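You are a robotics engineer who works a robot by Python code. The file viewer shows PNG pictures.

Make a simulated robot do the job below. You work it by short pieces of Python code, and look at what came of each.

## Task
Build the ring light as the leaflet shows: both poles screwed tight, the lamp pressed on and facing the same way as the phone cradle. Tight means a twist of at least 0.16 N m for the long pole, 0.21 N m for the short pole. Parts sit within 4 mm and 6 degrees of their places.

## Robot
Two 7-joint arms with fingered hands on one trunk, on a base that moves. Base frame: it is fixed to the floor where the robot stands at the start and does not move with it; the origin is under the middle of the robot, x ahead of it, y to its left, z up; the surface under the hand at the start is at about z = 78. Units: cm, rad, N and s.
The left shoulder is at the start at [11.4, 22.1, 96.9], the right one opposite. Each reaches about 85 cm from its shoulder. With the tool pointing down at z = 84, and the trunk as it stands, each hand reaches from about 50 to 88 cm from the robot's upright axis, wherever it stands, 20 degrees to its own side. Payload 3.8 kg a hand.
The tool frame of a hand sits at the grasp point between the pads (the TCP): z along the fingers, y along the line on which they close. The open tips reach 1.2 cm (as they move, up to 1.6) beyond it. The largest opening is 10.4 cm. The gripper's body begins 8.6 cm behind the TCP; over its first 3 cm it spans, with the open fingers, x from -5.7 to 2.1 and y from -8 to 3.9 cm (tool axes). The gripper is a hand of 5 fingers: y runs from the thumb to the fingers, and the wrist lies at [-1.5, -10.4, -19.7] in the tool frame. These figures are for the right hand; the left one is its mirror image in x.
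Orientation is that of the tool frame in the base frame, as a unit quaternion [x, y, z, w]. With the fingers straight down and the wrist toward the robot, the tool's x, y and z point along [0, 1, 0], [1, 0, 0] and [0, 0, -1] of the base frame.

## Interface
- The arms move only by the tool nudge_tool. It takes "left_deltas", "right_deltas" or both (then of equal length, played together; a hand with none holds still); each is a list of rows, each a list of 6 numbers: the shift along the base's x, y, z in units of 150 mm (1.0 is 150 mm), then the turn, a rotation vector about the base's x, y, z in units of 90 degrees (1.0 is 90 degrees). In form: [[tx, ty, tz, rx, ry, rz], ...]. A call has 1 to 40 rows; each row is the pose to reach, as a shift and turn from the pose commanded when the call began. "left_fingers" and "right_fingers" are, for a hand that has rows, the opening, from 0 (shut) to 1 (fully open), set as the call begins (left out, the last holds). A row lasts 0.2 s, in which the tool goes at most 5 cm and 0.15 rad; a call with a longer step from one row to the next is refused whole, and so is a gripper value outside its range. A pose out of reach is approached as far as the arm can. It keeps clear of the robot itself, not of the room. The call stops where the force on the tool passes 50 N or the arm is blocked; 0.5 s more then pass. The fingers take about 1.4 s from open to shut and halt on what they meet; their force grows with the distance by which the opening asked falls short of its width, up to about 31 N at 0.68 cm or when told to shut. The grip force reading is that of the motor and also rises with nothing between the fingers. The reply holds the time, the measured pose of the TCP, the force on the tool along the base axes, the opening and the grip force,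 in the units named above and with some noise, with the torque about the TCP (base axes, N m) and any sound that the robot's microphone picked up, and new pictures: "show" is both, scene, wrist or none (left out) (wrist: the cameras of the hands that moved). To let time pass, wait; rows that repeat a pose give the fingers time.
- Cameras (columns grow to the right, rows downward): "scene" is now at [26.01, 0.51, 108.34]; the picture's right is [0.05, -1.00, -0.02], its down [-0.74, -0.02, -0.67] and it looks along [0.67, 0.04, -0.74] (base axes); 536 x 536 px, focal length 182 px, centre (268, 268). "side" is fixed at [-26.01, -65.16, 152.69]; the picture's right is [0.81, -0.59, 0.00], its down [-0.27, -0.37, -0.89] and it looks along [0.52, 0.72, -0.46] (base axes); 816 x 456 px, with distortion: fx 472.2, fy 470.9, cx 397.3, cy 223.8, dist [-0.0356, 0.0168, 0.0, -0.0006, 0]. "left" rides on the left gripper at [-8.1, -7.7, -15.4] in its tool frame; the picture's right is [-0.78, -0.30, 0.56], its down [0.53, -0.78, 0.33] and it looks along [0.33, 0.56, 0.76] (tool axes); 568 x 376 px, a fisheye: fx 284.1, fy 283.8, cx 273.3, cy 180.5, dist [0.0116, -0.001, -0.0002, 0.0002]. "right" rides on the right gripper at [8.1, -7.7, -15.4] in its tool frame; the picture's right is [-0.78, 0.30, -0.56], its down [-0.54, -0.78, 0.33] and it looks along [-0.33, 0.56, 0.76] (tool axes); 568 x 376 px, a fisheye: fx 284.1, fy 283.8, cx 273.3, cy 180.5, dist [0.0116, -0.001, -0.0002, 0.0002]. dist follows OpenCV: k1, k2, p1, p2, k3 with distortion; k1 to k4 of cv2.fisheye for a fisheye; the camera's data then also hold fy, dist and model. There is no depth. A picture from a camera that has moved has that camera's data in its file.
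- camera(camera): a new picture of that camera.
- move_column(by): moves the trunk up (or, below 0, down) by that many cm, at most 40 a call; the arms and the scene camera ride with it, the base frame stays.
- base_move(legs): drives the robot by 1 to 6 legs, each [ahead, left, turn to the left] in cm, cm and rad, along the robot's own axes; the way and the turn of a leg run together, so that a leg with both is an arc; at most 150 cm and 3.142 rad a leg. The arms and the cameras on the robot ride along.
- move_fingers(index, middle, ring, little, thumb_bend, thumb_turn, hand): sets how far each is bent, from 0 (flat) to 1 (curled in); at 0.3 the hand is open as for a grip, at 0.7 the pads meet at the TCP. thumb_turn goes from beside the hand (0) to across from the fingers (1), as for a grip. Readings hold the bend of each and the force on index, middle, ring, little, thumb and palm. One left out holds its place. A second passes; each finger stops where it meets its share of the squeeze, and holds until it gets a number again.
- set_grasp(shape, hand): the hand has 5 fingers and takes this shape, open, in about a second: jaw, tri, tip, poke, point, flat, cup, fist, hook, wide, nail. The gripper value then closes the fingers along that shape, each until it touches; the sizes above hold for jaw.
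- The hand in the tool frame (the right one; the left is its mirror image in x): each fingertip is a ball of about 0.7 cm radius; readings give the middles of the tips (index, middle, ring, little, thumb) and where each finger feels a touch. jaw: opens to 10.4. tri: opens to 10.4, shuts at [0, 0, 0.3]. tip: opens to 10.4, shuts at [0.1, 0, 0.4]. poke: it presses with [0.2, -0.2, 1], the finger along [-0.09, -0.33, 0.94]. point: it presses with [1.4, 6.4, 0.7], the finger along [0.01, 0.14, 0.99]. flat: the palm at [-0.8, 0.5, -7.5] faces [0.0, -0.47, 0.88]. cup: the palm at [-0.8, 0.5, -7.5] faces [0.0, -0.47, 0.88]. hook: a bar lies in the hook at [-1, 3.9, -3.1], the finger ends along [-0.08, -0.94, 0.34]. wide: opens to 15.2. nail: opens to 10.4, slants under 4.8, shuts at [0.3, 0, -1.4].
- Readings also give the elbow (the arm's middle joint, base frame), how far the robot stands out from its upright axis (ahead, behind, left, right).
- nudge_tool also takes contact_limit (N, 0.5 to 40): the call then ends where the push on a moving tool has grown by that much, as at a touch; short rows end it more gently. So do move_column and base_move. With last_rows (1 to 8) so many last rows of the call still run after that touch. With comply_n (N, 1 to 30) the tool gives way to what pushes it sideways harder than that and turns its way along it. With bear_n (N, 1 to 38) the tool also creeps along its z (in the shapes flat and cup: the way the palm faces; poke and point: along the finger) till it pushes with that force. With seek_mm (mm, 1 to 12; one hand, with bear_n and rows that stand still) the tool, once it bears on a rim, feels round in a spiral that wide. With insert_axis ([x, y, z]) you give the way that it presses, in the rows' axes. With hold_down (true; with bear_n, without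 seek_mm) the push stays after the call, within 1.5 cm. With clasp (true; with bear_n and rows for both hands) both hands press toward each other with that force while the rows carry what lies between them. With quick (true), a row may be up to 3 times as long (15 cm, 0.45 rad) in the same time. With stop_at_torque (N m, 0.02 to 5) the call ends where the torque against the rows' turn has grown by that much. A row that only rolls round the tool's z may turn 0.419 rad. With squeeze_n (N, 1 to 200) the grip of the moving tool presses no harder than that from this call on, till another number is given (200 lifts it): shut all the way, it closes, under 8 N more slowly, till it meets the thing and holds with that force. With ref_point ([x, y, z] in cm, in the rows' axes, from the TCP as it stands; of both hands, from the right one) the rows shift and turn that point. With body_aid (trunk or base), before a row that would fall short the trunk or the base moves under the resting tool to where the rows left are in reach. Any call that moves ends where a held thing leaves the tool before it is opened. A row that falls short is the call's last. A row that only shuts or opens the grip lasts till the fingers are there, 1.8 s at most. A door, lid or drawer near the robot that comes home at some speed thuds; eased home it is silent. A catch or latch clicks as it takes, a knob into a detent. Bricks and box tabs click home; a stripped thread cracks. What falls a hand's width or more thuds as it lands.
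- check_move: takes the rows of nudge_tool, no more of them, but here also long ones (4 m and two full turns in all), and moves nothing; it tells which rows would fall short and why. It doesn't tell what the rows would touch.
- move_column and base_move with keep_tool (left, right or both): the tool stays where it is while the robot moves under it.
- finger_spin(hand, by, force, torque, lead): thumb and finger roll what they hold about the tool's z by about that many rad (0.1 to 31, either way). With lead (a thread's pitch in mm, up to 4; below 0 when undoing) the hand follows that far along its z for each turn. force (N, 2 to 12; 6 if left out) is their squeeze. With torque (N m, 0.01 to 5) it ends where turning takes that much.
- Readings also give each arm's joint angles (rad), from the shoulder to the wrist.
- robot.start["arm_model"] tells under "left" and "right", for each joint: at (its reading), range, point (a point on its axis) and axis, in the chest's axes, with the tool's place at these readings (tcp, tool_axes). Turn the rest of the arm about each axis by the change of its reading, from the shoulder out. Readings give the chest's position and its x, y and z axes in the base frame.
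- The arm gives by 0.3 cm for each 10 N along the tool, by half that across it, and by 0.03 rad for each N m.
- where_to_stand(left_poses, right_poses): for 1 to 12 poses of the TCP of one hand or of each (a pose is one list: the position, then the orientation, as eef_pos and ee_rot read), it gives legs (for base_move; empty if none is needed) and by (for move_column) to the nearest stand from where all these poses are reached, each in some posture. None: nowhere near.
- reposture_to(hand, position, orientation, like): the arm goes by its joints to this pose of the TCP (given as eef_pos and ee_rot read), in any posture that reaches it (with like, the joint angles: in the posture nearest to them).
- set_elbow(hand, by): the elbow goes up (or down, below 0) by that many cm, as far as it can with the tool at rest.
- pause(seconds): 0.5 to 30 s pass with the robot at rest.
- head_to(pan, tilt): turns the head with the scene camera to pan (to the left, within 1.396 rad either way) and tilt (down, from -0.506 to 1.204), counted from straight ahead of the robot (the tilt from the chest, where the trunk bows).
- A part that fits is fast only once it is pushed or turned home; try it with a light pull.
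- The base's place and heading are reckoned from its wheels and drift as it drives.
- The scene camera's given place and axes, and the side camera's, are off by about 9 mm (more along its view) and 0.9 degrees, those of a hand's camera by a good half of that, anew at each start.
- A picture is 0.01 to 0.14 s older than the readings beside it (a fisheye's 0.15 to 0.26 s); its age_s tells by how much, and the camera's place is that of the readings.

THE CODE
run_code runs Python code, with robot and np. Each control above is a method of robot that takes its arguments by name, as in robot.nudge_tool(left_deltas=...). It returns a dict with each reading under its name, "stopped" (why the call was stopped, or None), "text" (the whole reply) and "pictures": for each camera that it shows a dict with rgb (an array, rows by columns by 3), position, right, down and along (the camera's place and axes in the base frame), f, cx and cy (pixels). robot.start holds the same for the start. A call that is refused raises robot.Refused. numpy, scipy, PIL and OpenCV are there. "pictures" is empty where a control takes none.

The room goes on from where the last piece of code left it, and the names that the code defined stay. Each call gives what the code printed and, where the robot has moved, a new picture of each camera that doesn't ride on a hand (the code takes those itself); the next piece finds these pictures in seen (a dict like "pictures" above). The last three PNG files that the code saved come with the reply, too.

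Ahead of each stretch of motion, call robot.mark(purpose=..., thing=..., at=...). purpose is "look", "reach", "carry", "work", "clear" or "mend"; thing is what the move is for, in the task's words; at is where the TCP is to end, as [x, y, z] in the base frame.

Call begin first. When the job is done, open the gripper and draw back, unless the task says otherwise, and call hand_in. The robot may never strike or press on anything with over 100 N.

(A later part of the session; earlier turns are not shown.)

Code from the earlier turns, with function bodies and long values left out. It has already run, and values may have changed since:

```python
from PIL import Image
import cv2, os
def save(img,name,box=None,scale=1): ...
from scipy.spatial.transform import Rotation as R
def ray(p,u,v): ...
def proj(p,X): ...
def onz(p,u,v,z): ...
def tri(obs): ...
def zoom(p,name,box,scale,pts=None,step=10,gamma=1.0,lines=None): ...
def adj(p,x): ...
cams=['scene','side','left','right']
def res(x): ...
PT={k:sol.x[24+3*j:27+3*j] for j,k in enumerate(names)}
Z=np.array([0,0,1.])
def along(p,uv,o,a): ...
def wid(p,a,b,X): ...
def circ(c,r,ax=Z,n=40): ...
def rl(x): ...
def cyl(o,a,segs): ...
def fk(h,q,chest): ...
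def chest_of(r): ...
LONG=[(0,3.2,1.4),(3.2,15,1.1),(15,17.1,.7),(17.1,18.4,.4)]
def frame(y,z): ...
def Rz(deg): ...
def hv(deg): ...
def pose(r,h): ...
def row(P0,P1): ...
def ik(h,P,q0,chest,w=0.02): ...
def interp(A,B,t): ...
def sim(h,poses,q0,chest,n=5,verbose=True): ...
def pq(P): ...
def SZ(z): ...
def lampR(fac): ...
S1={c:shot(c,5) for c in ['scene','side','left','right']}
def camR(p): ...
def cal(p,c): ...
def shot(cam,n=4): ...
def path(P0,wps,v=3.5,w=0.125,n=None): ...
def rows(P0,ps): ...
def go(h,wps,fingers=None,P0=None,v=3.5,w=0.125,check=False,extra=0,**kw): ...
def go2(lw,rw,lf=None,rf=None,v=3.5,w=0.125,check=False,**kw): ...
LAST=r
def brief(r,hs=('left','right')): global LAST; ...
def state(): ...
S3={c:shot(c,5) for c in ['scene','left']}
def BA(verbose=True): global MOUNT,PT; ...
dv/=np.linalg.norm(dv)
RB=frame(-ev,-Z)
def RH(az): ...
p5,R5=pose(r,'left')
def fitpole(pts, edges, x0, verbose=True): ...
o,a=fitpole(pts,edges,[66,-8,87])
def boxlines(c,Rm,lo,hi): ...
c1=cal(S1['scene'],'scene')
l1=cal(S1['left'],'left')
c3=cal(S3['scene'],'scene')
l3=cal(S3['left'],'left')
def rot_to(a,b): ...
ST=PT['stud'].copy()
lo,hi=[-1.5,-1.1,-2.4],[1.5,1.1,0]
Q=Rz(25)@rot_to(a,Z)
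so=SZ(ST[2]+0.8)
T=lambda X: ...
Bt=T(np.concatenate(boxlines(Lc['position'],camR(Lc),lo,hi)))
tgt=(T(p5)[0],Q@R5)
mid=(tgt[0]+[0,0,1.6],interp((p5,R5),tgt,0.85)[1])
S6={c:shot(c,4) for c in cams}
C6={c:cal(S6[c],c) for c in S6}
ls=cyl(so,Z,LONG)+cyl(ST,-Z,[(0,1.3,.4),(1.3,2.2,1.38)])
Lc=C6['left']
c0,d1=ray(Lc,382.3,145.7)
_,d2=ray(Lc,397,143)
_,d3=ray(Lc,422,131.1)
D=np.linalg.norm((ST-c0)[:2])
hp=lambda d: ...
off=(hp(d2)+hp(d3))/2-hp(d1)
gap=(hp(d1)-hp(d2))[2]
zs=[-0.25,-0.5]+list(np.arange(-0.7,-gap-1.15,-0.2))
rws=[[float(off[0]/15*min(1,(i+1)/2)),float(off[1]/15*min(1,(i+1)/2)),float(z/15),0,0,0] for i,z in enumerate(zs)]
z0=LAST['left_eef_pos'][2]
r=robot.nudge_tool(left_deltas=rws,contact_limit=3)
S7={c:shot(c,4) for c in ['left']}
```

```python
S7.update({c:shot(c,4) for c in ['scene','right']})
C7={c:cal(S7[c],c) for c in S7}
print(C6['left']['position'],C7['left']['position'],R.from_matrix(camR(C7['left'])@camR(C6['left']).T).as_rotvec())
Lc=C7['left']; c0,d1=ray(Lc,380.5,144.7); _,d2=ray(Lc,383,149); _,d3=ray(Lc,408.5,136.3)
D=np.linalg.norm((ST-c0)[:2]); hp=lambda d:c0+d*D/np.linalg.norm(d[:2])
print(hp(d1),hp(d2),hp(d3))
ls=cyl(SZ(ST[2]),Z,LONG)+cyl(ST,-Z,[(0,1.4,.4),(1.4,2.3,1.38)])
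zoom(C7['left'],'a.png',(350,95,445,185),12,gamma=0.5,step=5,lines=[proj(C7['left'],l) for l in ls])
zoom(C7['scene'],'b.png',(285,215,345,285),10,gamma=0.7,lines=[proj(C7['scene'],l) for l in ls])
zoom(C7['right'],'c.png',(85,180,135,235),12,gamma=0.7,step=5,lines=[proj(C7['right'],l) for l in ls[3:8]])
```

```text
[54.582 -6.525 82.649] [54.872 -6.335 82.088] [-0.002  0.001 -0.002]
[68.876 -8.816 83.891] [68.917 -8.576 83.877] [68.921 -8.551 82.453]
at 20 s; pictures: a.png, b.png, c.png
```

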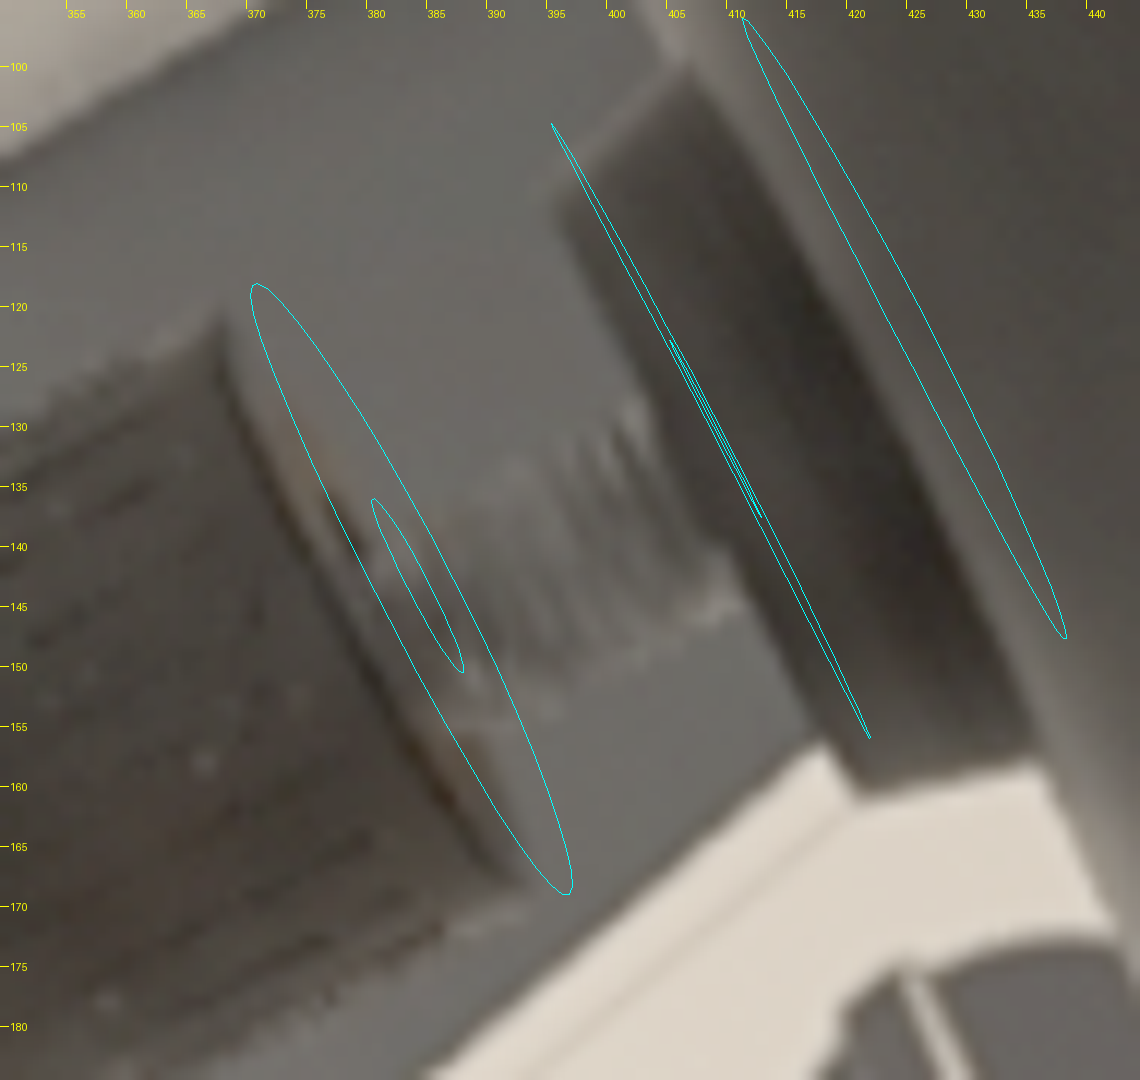

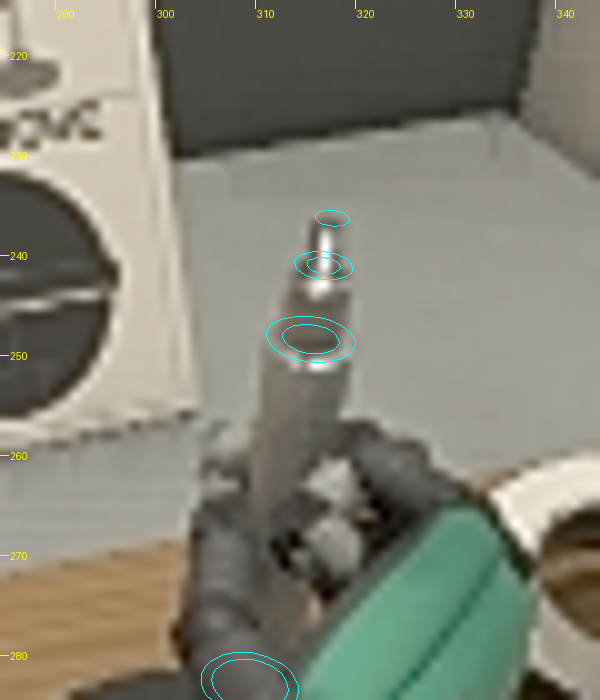

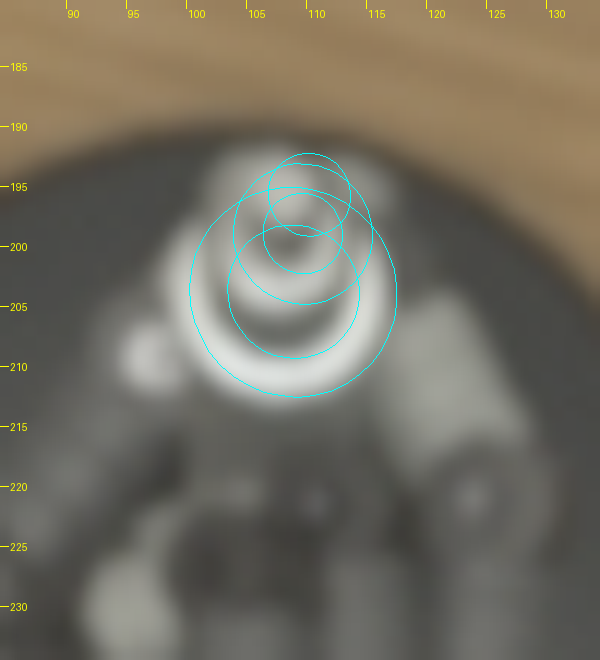

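```python
off=np.array([0.04,0.24,0])
steps=[(0,0.15),(0.6,0.2),(1,0.2),(1,0.05)]+[(1,z) for z in np.arange(-0.1,-1.0,-0.15)]
rws=[[float(off[0]*f/15),float(off[1]*f/15),float(z/15),0,0,0] for f,z in steps]
z0=LAST['left_eef_pos'][2]
r=robot.nudge_tool(left_deltas=rws,contact_limit=3.5); brief(r,('left',)); print('went down',z0-r['left_eef_pos'][2])
S8={c:shot(c,4) for c in ['left']}
zoom(S8['left'],'a.png',(340,95,445,195),10,gamma=0.5,step=5)
```

```text
t 23.2 stopped stopped in row 10 (left hand): the force on the tool changed by as much as was asked; the commanded pose now lies on the row's line, as far along as the tool got
left [71.05, -7.52, 92.49] [0.646, 0.175, 0.741, -0.065] F [3.0, -2.5, -1.5] T [0.1, -0.05, 0.08] gap 0.18 grip 31.2 
   ff [16.4, 5.9, 5.0, 0.0, 19.0, 0.0] q [0.614, 0.044, -0.887, 1.656, -1.131, -0.641, -0.171] elbow [29.54, 21.1, 83.0]
   + left_touch : [[-0.91, 0.98, -2.12], [1.17, 1.19, -1.56], [2.92, 0.72, -3.38], None, [-0.15, -0.84, -2.04]]
   + left joints allow a turn about the tool's z of : [2.269, -1.396]
   + stopped in row 10 (left hand) : the force on the tool changed by as much as was asked; the commanded pose now lies on the row's line, as far along as the tool got
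went down 0.8900000000000006
at 23 s; pictures: scene, side, a.png
```

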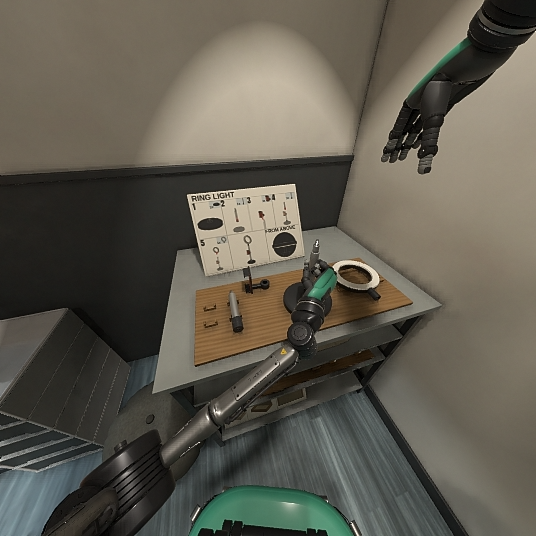

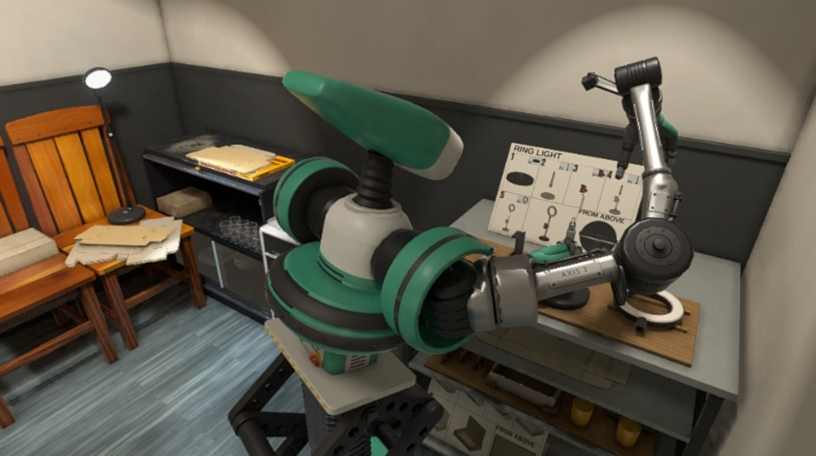

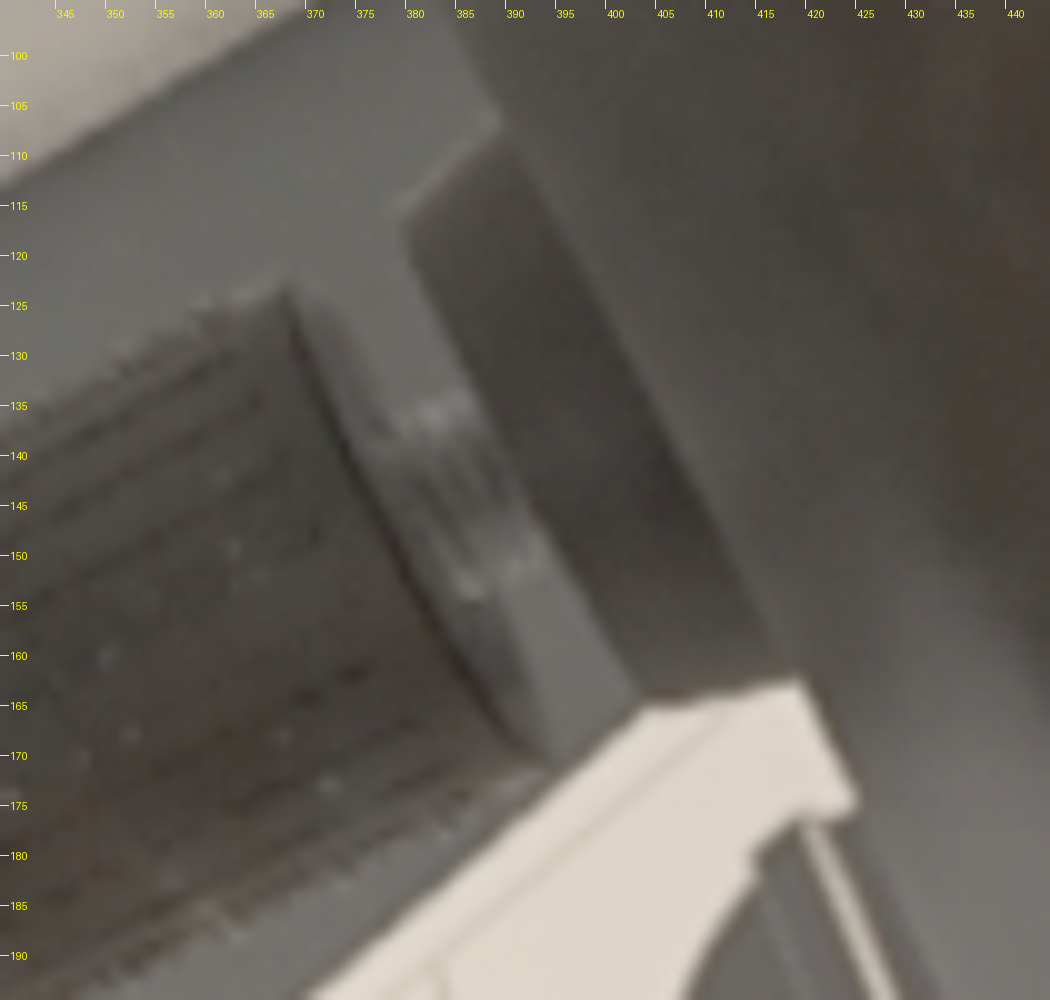

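```python
ST=np.array([68.9,-8.7,83.8])
robot.mark(purpose='reach',thing='long pole',at=[68.9,-8.7,96.8])
r=robot.set_grasp(shape='tip',hand='right'); brief(r,('right',)); print(r['right_fingertips'],r['right_bend'])
ch=chest_of(r); qs=np.array(r['right_joint angles']); qf=qs.copy(); qf[4]+=np.pi; qf[5]*=-1; qf[6]+=np.pi
tgt=(SZ(110),frame(hv(30),-Z))
qt=sim('right',[tgt],qf,ch)
print(np.array([fk('right',qs+(qt-qs)*t,ch)[0] for t in np.linspace(0,1,11)]))
try:
    r=robot.reposture_to(hand='right',position=pq(tgt)[:3],orientation=pq(tgt)[3:],like=[float(x) for x in qt]); brief(r)
except robot.Refused as e: print('refused',e)
```

```text
t 24.1 stopped None
right [67.4, -20.72, 118.31] [0.707, 0.708, -0.001, -0.001] F [-0.1, -0.6, 0.7] T [0.0, -0.02, 0.0] gap 9.78 grip 0.1 
   ff [0.1, 0.0, 0.0, 0.0, 0.0, 0.0] q [2.04, 0.717, -1.059, 1.471, -1.887, 1.782, -2.498] elbow [38.42, -39.3, 116.86]
   + left_touch : [[-0.94, 1.05, -2.1], [1.06, 1.16, -1.55], [2.95, 0.8, -3.4], None, [-0.3, -0.94, -2.1]]
[[0.02, 5.79, 0.26], [-0.93, -0.41, -4.19], [-2.53, -0.68, -5.21], [-3.66, -0.91, -5.49], [-0.02, -5.96, 0.25]] [0.31, 0.9, 0.93, 0.92, 0.33, 0.97]
   [ 68.9  -8.7 110. ] q [ 2.04  0.64 -1.33  1.49  1.52 -1.37  0.37] err 0.00 worst 0.00 elbow [ 40. -37. 116.] wrist [ 61. -15. 130.]
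[[ 67.239 -20.629 118.37 ]
 [ 66.473  -9.743 120.595]
 [ 63.775  -1.49  126.691]
 [ 62.042   2.124 135.193]
 [ 63.526   1.061 143.077]
 [ 68.514  -2.961 147.087]
 [ 75.125  -7.472 145.28 ]
 [ 80.297 -10.457 137.951]
 [ 81.353 -11.149 127.469]
 [ 77.245 -10.106 117.176]
 [ 68.9    -8.7   110.   ]]
t 31.4 stopped None
left [71.03, -7.49, 92.51] [0.644, 0.173, 0.742, -0.068] F [1.5, -2.9, -1.4] T [0.17, -0.12, 0.09] gap 0.12 grip 31.2 
   ff [15.9, 6.2, 7.1, 0.0, 18.4, 0.0] q [0.613, 0.044, -0.887, 1.656, -1.134, -0.641, -0.175] elbow [29.54, 21.1, 83.0]
right [68.88, -8.71, 109.94] [0.5, 0.866, 0.0, 0.001] F [0.7, -0.4, -0.8] T [0.01, 0.03, 0.0] gap 9.78 grip 0.0 
   ff [0.0, 0.0, 0.0, 0.1, 0.0, 0.0] q [2.009, 0.634, -1.288, 1.496, 1.497, -1.396, 0.37] elbow [40.82, -37.21, 115.52]
   + left_touch : [[-0.9, 0.99, -2.04], [1.13, 1.21, -1.58], [2.92, 0.83, -3.52], None, [-0.22, -0.86, -2.02]]
at 32 s; pictures: scene, side
```

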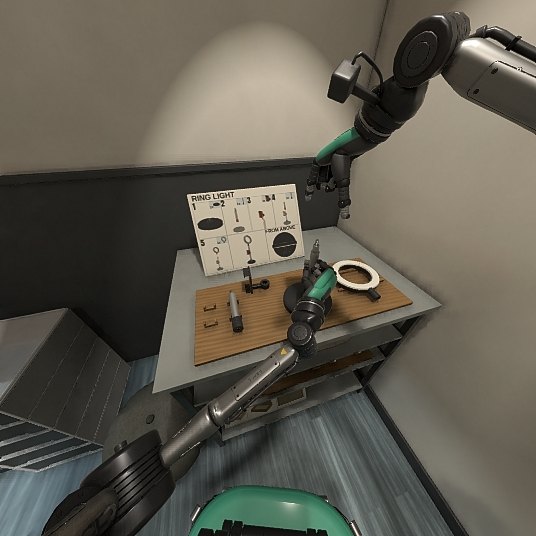

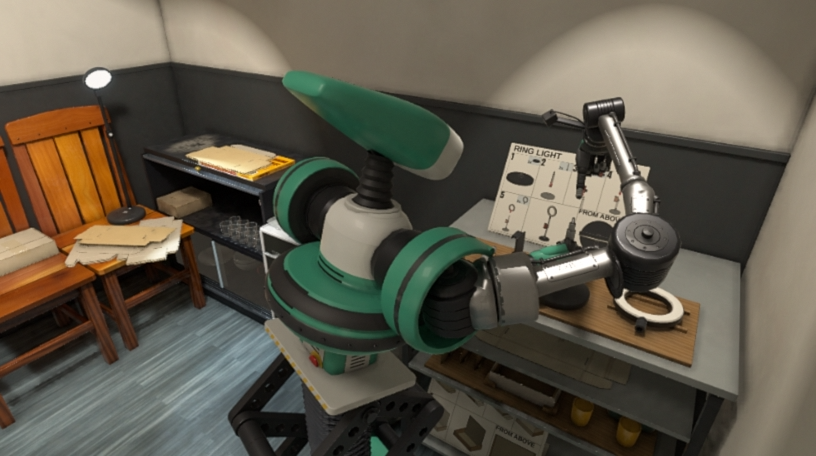

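```python
robot.mark(purpose='clear',thing='long pole',at=[63,-8,94])
r=robot.nudge_tool(left_deltas=[[0]*6],left_fingers=0.5); brief(r,('left',)); print(r['left_fingertips'])
S9={c:shot(c,4) for c in cams}
C9={c:cal(S9[c],c) for c in S9}
ls=cyl(SZ(82.9),Z,LONG)+cyl(ST,-Z,[(1.4,2.3,1.38)])
zoom(C9['left'],'a.png',(200,80,445,260),5,gamma=0.5,lines=[proj(C9['left'],l) for l in ls])
zoom(C9['scene'],'b.png',(285,215,345,285),10,gamma=0.7,lines=[proj(C9['scene'],l) for l in ls])
zoom(C9['right'],'c.png',(150,150,330,330),6,gamma=0.7,lines=[proj(C9['right'],l) for l in ls])
```

```text
t 34.4 stopped None
left [70.68, -7.54, 92.63] [0.644, 0.174, 0.743, -0.064] F [-5.6, -0.5, -1.0] T [0.03, -0.2, -0.08] gap 5.14 grip 0.1 
   ff [0.1, 0.0, 5.3, 0.1, 0.1, 0.1] q [0.609, 0.049, -0.887, 1.663, -1.134, -0.637, -0.171] elbow [29.27, 21.43, 82.96]
   + left_mean force : [-2.62, -1.43, -1.09]
   + left_touch : [None, None, [2.75, 0.73, -2.99], None, None]
   + right_mean force : [-0.04, -0.03, 0.1]
   + left joints allow a turn about the tool's z of : [2.269, -1.396]
[[-0.93, 3.36, 0.39], [0.95, 3.29, 0.38], [2.53, -0.72, -5.43], [3.57, -0.81, -6.24], [0.08, -3.4, 0.33]]
at 43 s; pictures: scene, side, a.png, b.png, c.png
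```

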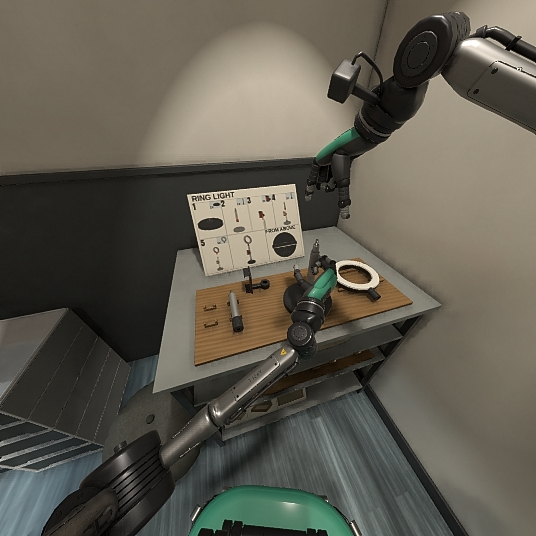

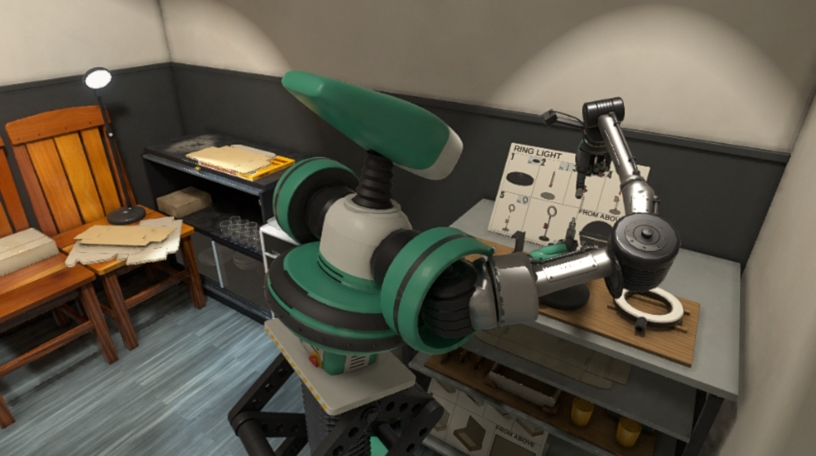

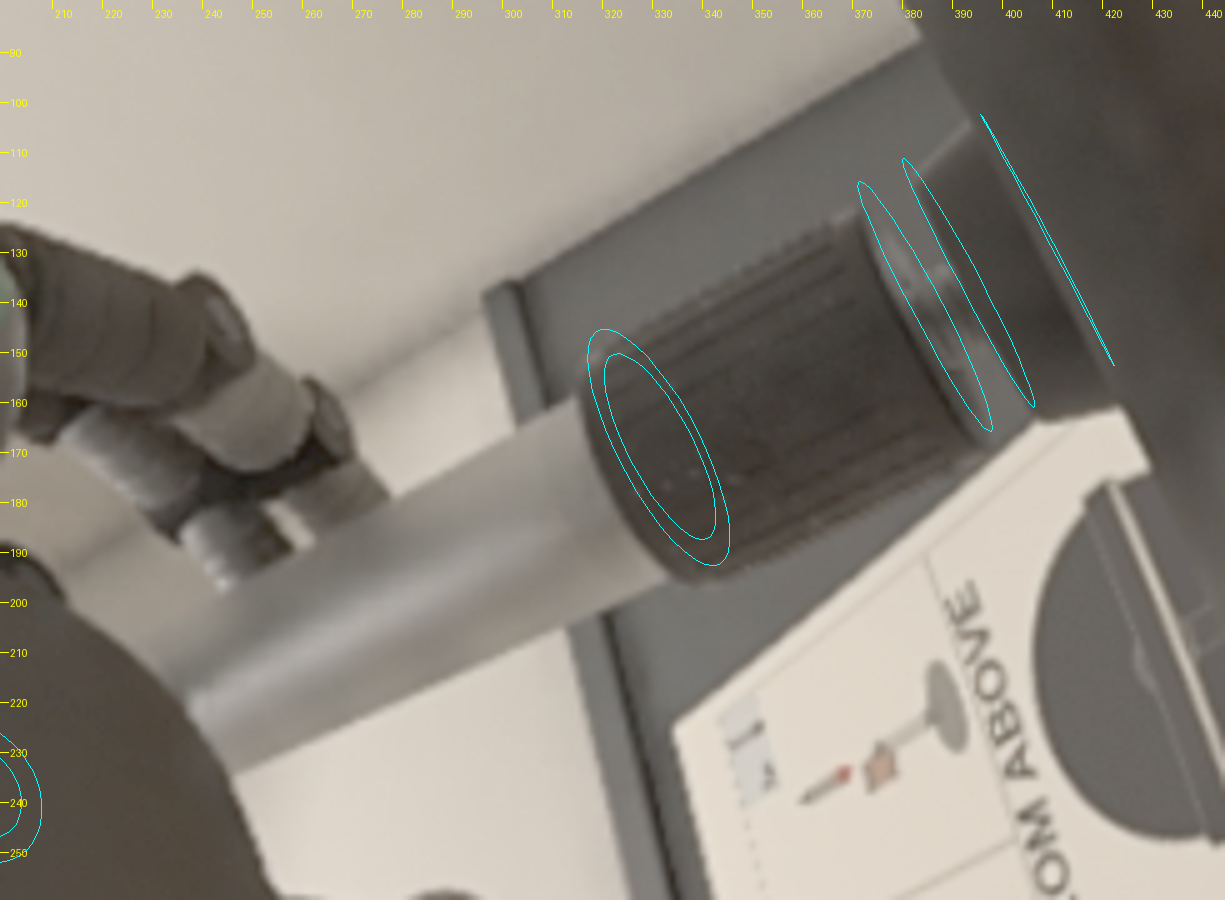

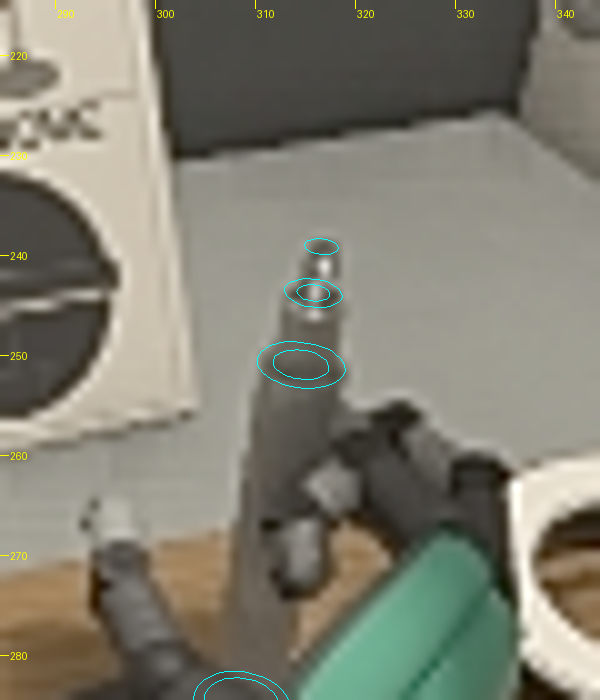

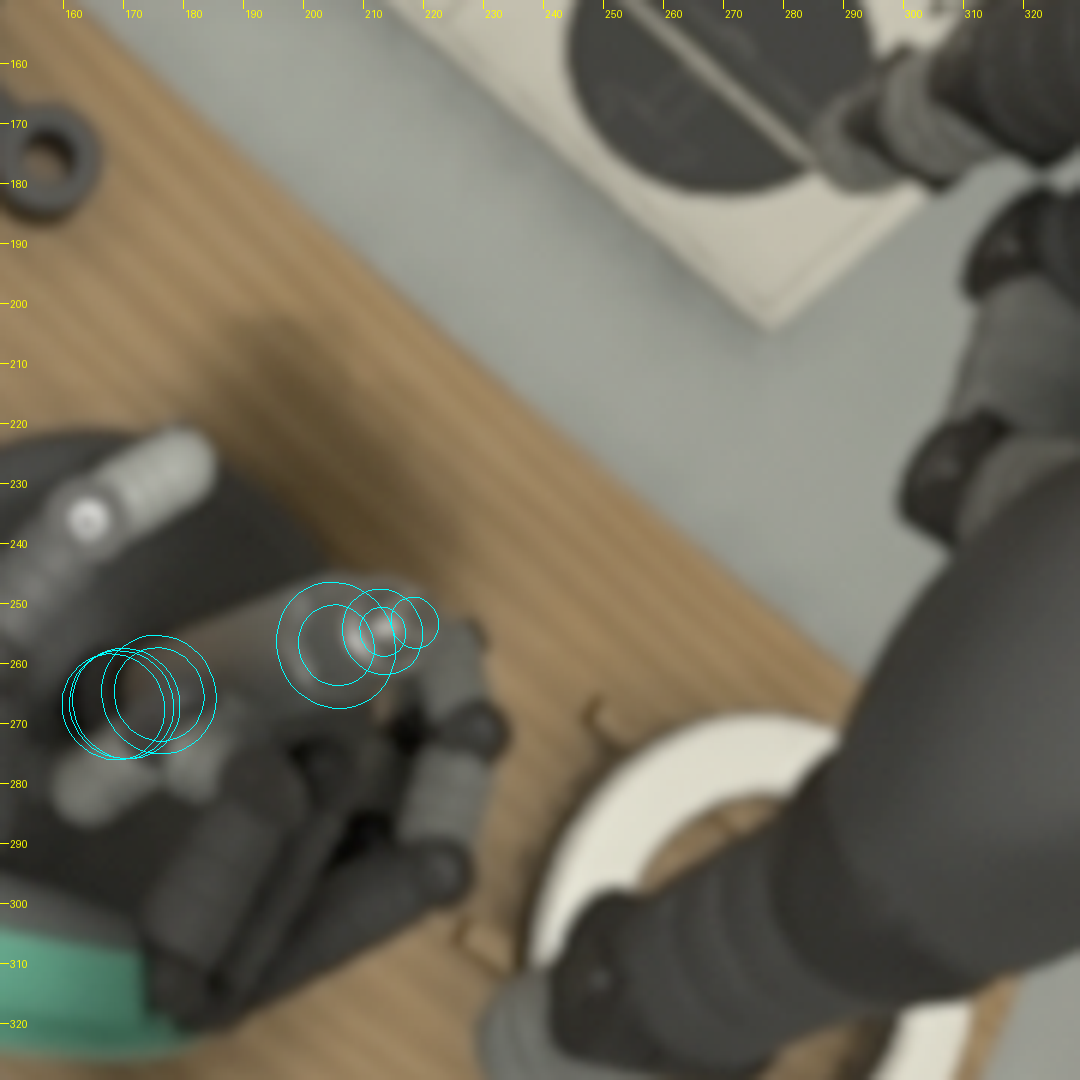

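```python
ST=np.array([68.95,-8.7,83.8])
s=state(); PLc=s['left']
back=-PLc[1][:,2].copy(); back[2]=0; back/=np.linalg.norm(back)
W=(np.array([59.5,22,93.]),RB)
lw=[(PLc[0]+6*back+1.0*Z,PLc[1]),(np.array([61,-3,96.]),interp(PLc,W,0.15)[1]),W]
rw=[(SZ(107),frame(hv(30),-Z)),(SZ(99.6),frame(hv(30),-Z))]
go2(lw,rw,check=True,v=2.5,w=0.11)
robot.mark(purpose='reach',thing='long pole',at=[68.95,-8.7,99.6])
r=go2(lw,rw,rf=0.42,v=2.5,w=0.11); print(r['right_fingertips'])
S10={c:shot(c,4) for c in cams}
C10={c:cal(S10[c],c) for c in S10}
ls=cyl(SZ(82.95),Z,LONG)+cyl(ST,-Z,[(1.4,2.3,1.38)])
zoom(C10['left'],'a.png',(150,0,330,130),6,gamma=0.6,lines=[proj(C10['left'],l) for l in ls])
zoom(C10['scene'],'b.png',(275,205,355,325),8,gamma=0.7,lines=[proj(C10['scene'],l) for l in ls])
zoom(C10['right'],'c.png',(150,150,350,330),6,gamma=0.7,lines=[proj(C10['right'],l) for l in ls])
```

```text
21 every row is in reach
left fingertips at the last pose, as now bent (base frame): [[60.0, 18.8, 92.5], [61.7, 19.4, 92.5], [61.9, 23.7, 98.4], [62.9, 24.1, 99.1], [58.6, 25.4, 92.6]]
right fingertips at the last pose, as now bent (base frame): [[74.1, -5.9, 99.3], [69.2, -9.8, 104.2], [69.7, -11.3, 105.0], [70.2, -12.3, 105.6], [63.9, -11.8, 99.3]]
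t 49.9 stopped None
left [59.75, 22.17, 93.07] [0.985, 0.172, -0.004, -0.001] F [0.1, 0.6, 0.1] T [0.01, -0.04, -0.02] gap 5.14 grip 0.0 
   ff [0.0, 0.1, 0.0, 0.0, 0.0, 0.1] q [0.881, 0.689, -0.19, 1.803, 1.393, -1.787, -0.616] elbow [32.66, 40.44, 93.25]
right [69.02, -8.68, 99.37] [0.5, 0.866, -0.001, 0.001] F [-0.4, -0.2, 0.2] T [-0.02, 0.01, 0.0] gap 4.44 grip 0.0 
   ff [0.0, 0.0, 0.0, 0.0, 0.0, 0.1] q [1.826, 0.723, -1.347, 1.656, 1.365, -1.23, 0.435] elbow [39.66, -39.34, 110.9]
   + left joints allow a turn about the tool's z of : [2.443, -3.665]
   + right joints allow a turn about the tool's z of : [2.443, -1.745]
[[-0.04, 2.77, 0.38], [-1.02, -0.4, -4.69], [-2.57, -0.72, -5.44], [-3.7, -0.85, -6.1], [0.0, -2.98, 0.27]]
at 50 s; pictures: scene, side, a.png, b.png, c.png
```

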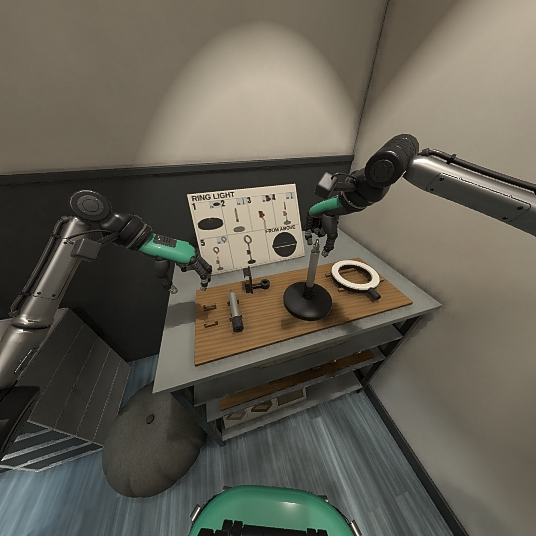

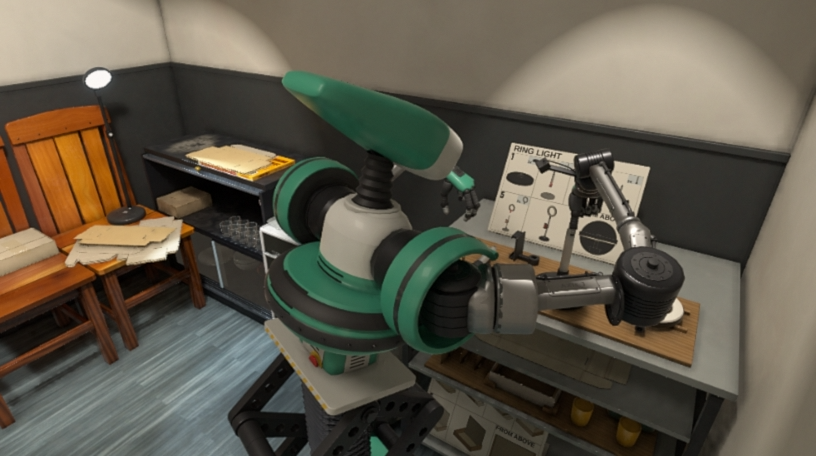

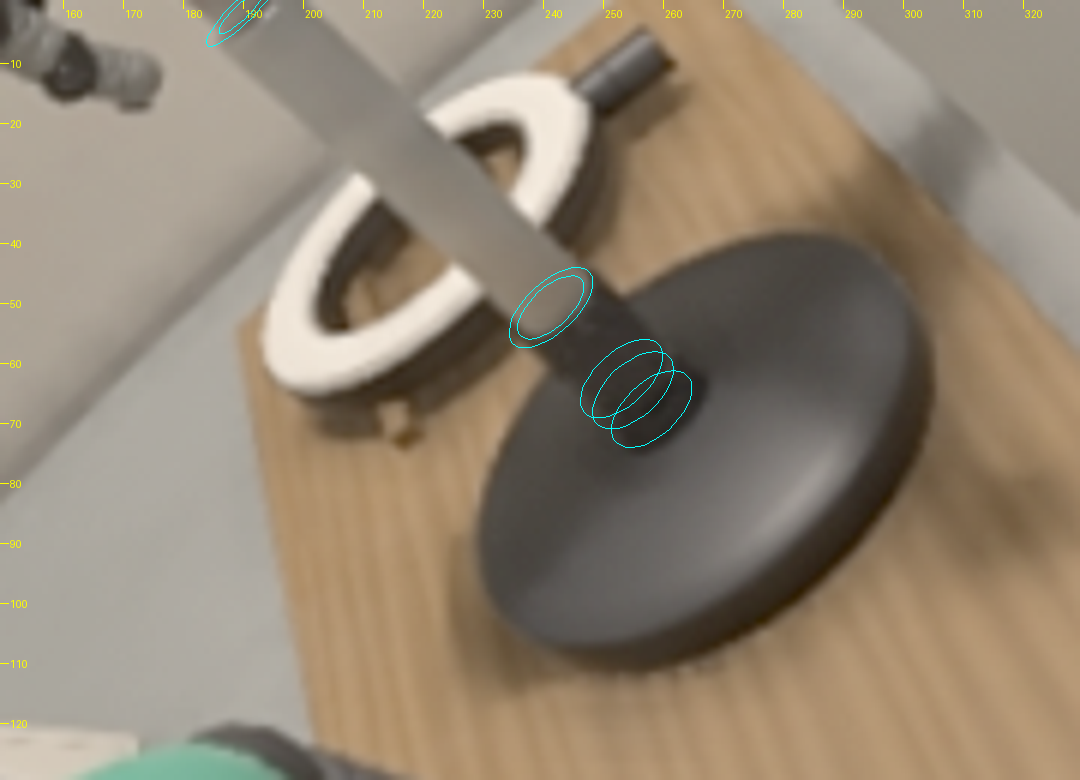

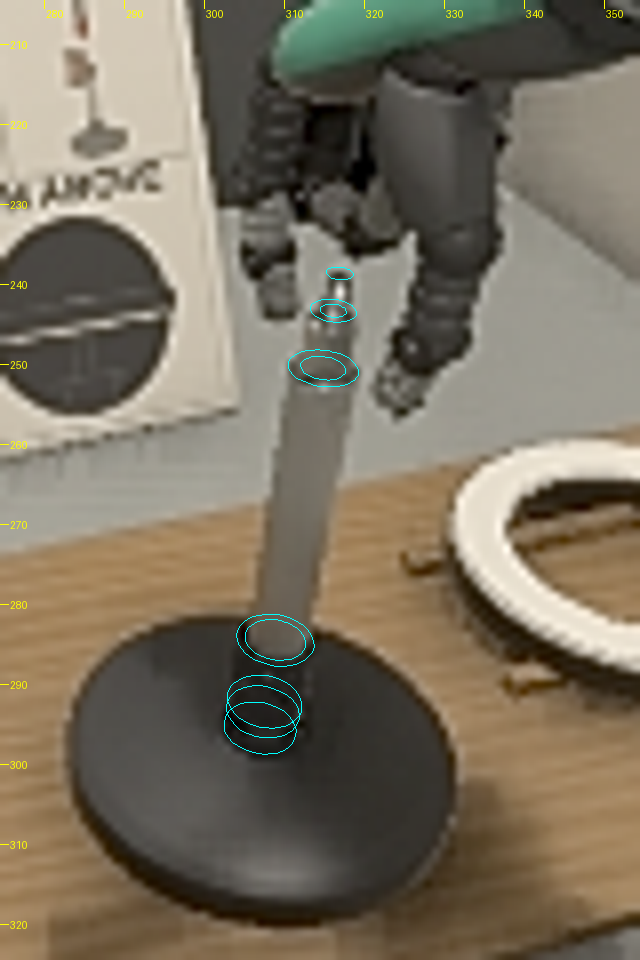

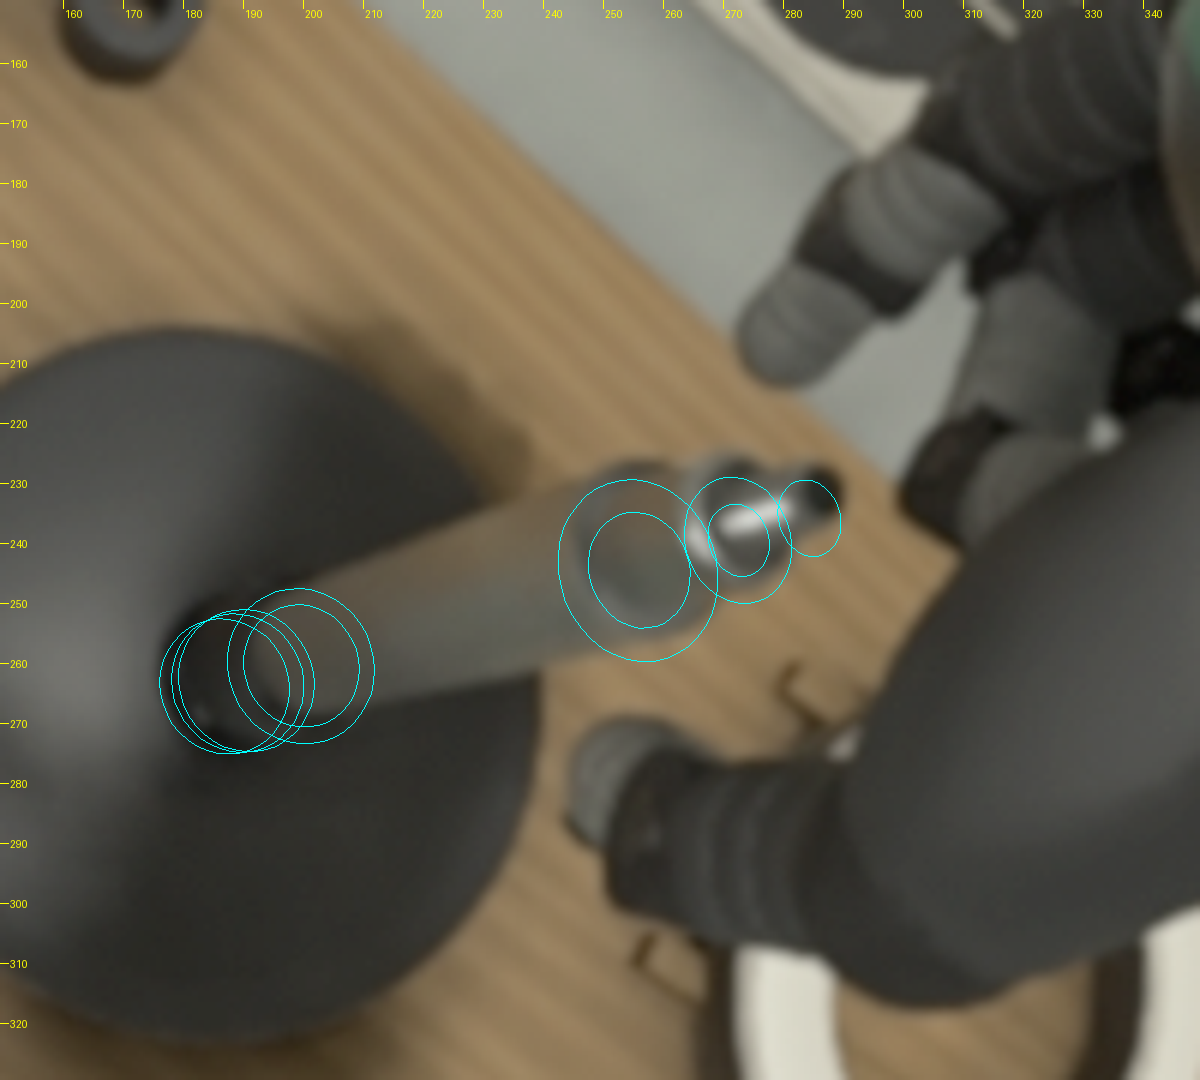

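```python
pr,Rr_=pose(LAST,'right'); ft=np.array(LAST['right_fingertips'])@Rr_.T+pr
print(proj(C10['right'],ft[[0,4]]),proj(C10['scene'],ft[[0,4]]),proj(C10['left'],ft[[0,4]]))
X,e=tri([(C10['right'],284.7,232.5),(C10['scene'],317,238.7)]); print('tip',X,e,(X-pr)@Rr_)
X,e=tri([(C10['right'],256,241.5),(C10['scene'],314.7,251)]); print('shoulder',X,e,(X-pr)@Rr_)
X,e=tri([(C10['right'],281.5,204),(C10['scene'],309.3,241.5),(C10['left'],171.5,12.5)]); print('index',X,e,(X-pr)@Rr_)
X,e=tri([(C10['right'],254.5,279),(C10['scene'],324.5,253.3)]); print('thumb',X,e,(X-pr)@Rr_)
print(C10['right']['position'],(S10['right']['position']-pr)@Rr_,(S9['right']['position']-np.array([68.88,-8.71,109.94]))@Rr_)
```

```text
[[276.632 208.241]
 [251.207 281.357]] [[308.832 241.937]
 [323.335 252.212]] [[170.094  11.608]
 [199.203 -18.597]]
tip [ 69.207  -8.675 101.203] [0.09, 0.09] [-0.094  0.163 -1.832]
shoulder [69.274 -8.668 97.6  ] [0.08, 0.08] [-0.112  0.227  1.77 ]
index [71.76  -7.437 98.894] [0.32, 0.08, 0.33] [-0.292  2.995  0.474]
thumb [ 67.106 -10.567  98.351] [0.14, 0.14] [-0.674 -2.6    1.023]
[ 58.672  -5.255 115.168] [  8.21   -7.706 -15.597] [  8.265  -7.871 -15.467]
at 50 s; pictures: none, as the robot has not moved
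```

```python
robot.mark(purpose='work',thing='long pole',at=[69.0,-8.7,98.9])
r=robot.finger_spin(hand='right',by=12.6,lead=1.5,torque=0.12,force=8); brief(r,('right',)); print(r['text'][-700:])
S11={c:shot(c,4) for c in cams}
C11={c:cal(S11[c],c) for c in S11}
def pair(A,B,name,box,scale,gamma=0.6,step=10):
    zoom(A,'t1.png',box,scale,gamma=gamma,step=step); zoom(B,'t2.png',box,scale,gamma=gamma,step=step)
    a=Image.open('t1.png'); b=Image.open('t2.png'); im=Image.new('RGB',(a.width*2,a.height)); im.paste(a,(0,0)); im.paste(b,(a.width,0)); os.remove('t1.png'); os.remove('t2.png'); im.save(name)
pair(S10['left'],S11['left'],'a.png',(215,25,280,85),10,0.4)
pair(S10['scene'],S11['scene'],'b.png',(290,225,340,305),10,0.5)
pair(S10['right'],S11['right'],'c.png',(220,180,330,300),6)
```

```text
t 89.2 stopped None
right [69.04, -8.67, 99.16] [0.5, 0.866, -0.001, 0.001] F [0.4, -0.6, 0.2] T [0.01, 0.06, -0.02] gap 1.92 grip 0.0 
   ff [0.1, 0.0, 0.1, 0.0, 0.0, 0.1] q [1.82, 0.723, -1.349, 1.658, 1.36, -1.227, 0.435] elbow [39.61, -39.31, 110.85]
   + left_mean force : [0.04, 0.03, 0.03]
   + right_mean force : [0.26, -0.27, 0.12]
   + fingers rolled : 12.758
   + strokes : 18
ight_finger_gap: 1.92
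right_grip_force: 0.0
right_shape: tip
right_bend: [0.64, 0.95, 0.97, 0.99, 0.64, 1.0]
right_finger forces: [0.1, 0.0, 0.1, 0.0, 0.0, 0.1]
right_fingertips: [[0.47, 1.41, 0.49], [-0.79, -0.31, -5.1], [-2.52, -0.61, -5.89], [-3.62, -0.75, -6.55], [-0.5, -1.66, 0.29]]
right_joint angles: [1.82, 0.723, -1.349, 1.658, 1.36, -1.227, 0.435]
right_elbow: [39.61, -39.31, 110.85]
trunk travel left (down, up): [-17.5, 28.1]
robot x, y, heading: [9.2, -0.43, -0.001]
stands out: [65.2, 35.9, 47.7, 46.5]
chest position: [12.01, -0.03, 109.92]
chest axes: [[0.9785, 0.0, -0.2061], [0.0, 1.0, 0.0], [0.2061, 0.0, 0.9785]]
head pan, tilt: [0.049, 0.456]
fingers rolled: 12.758
strokes: 18
at 89 s; pictures: scene, side, a.png, b.png, c.png
```

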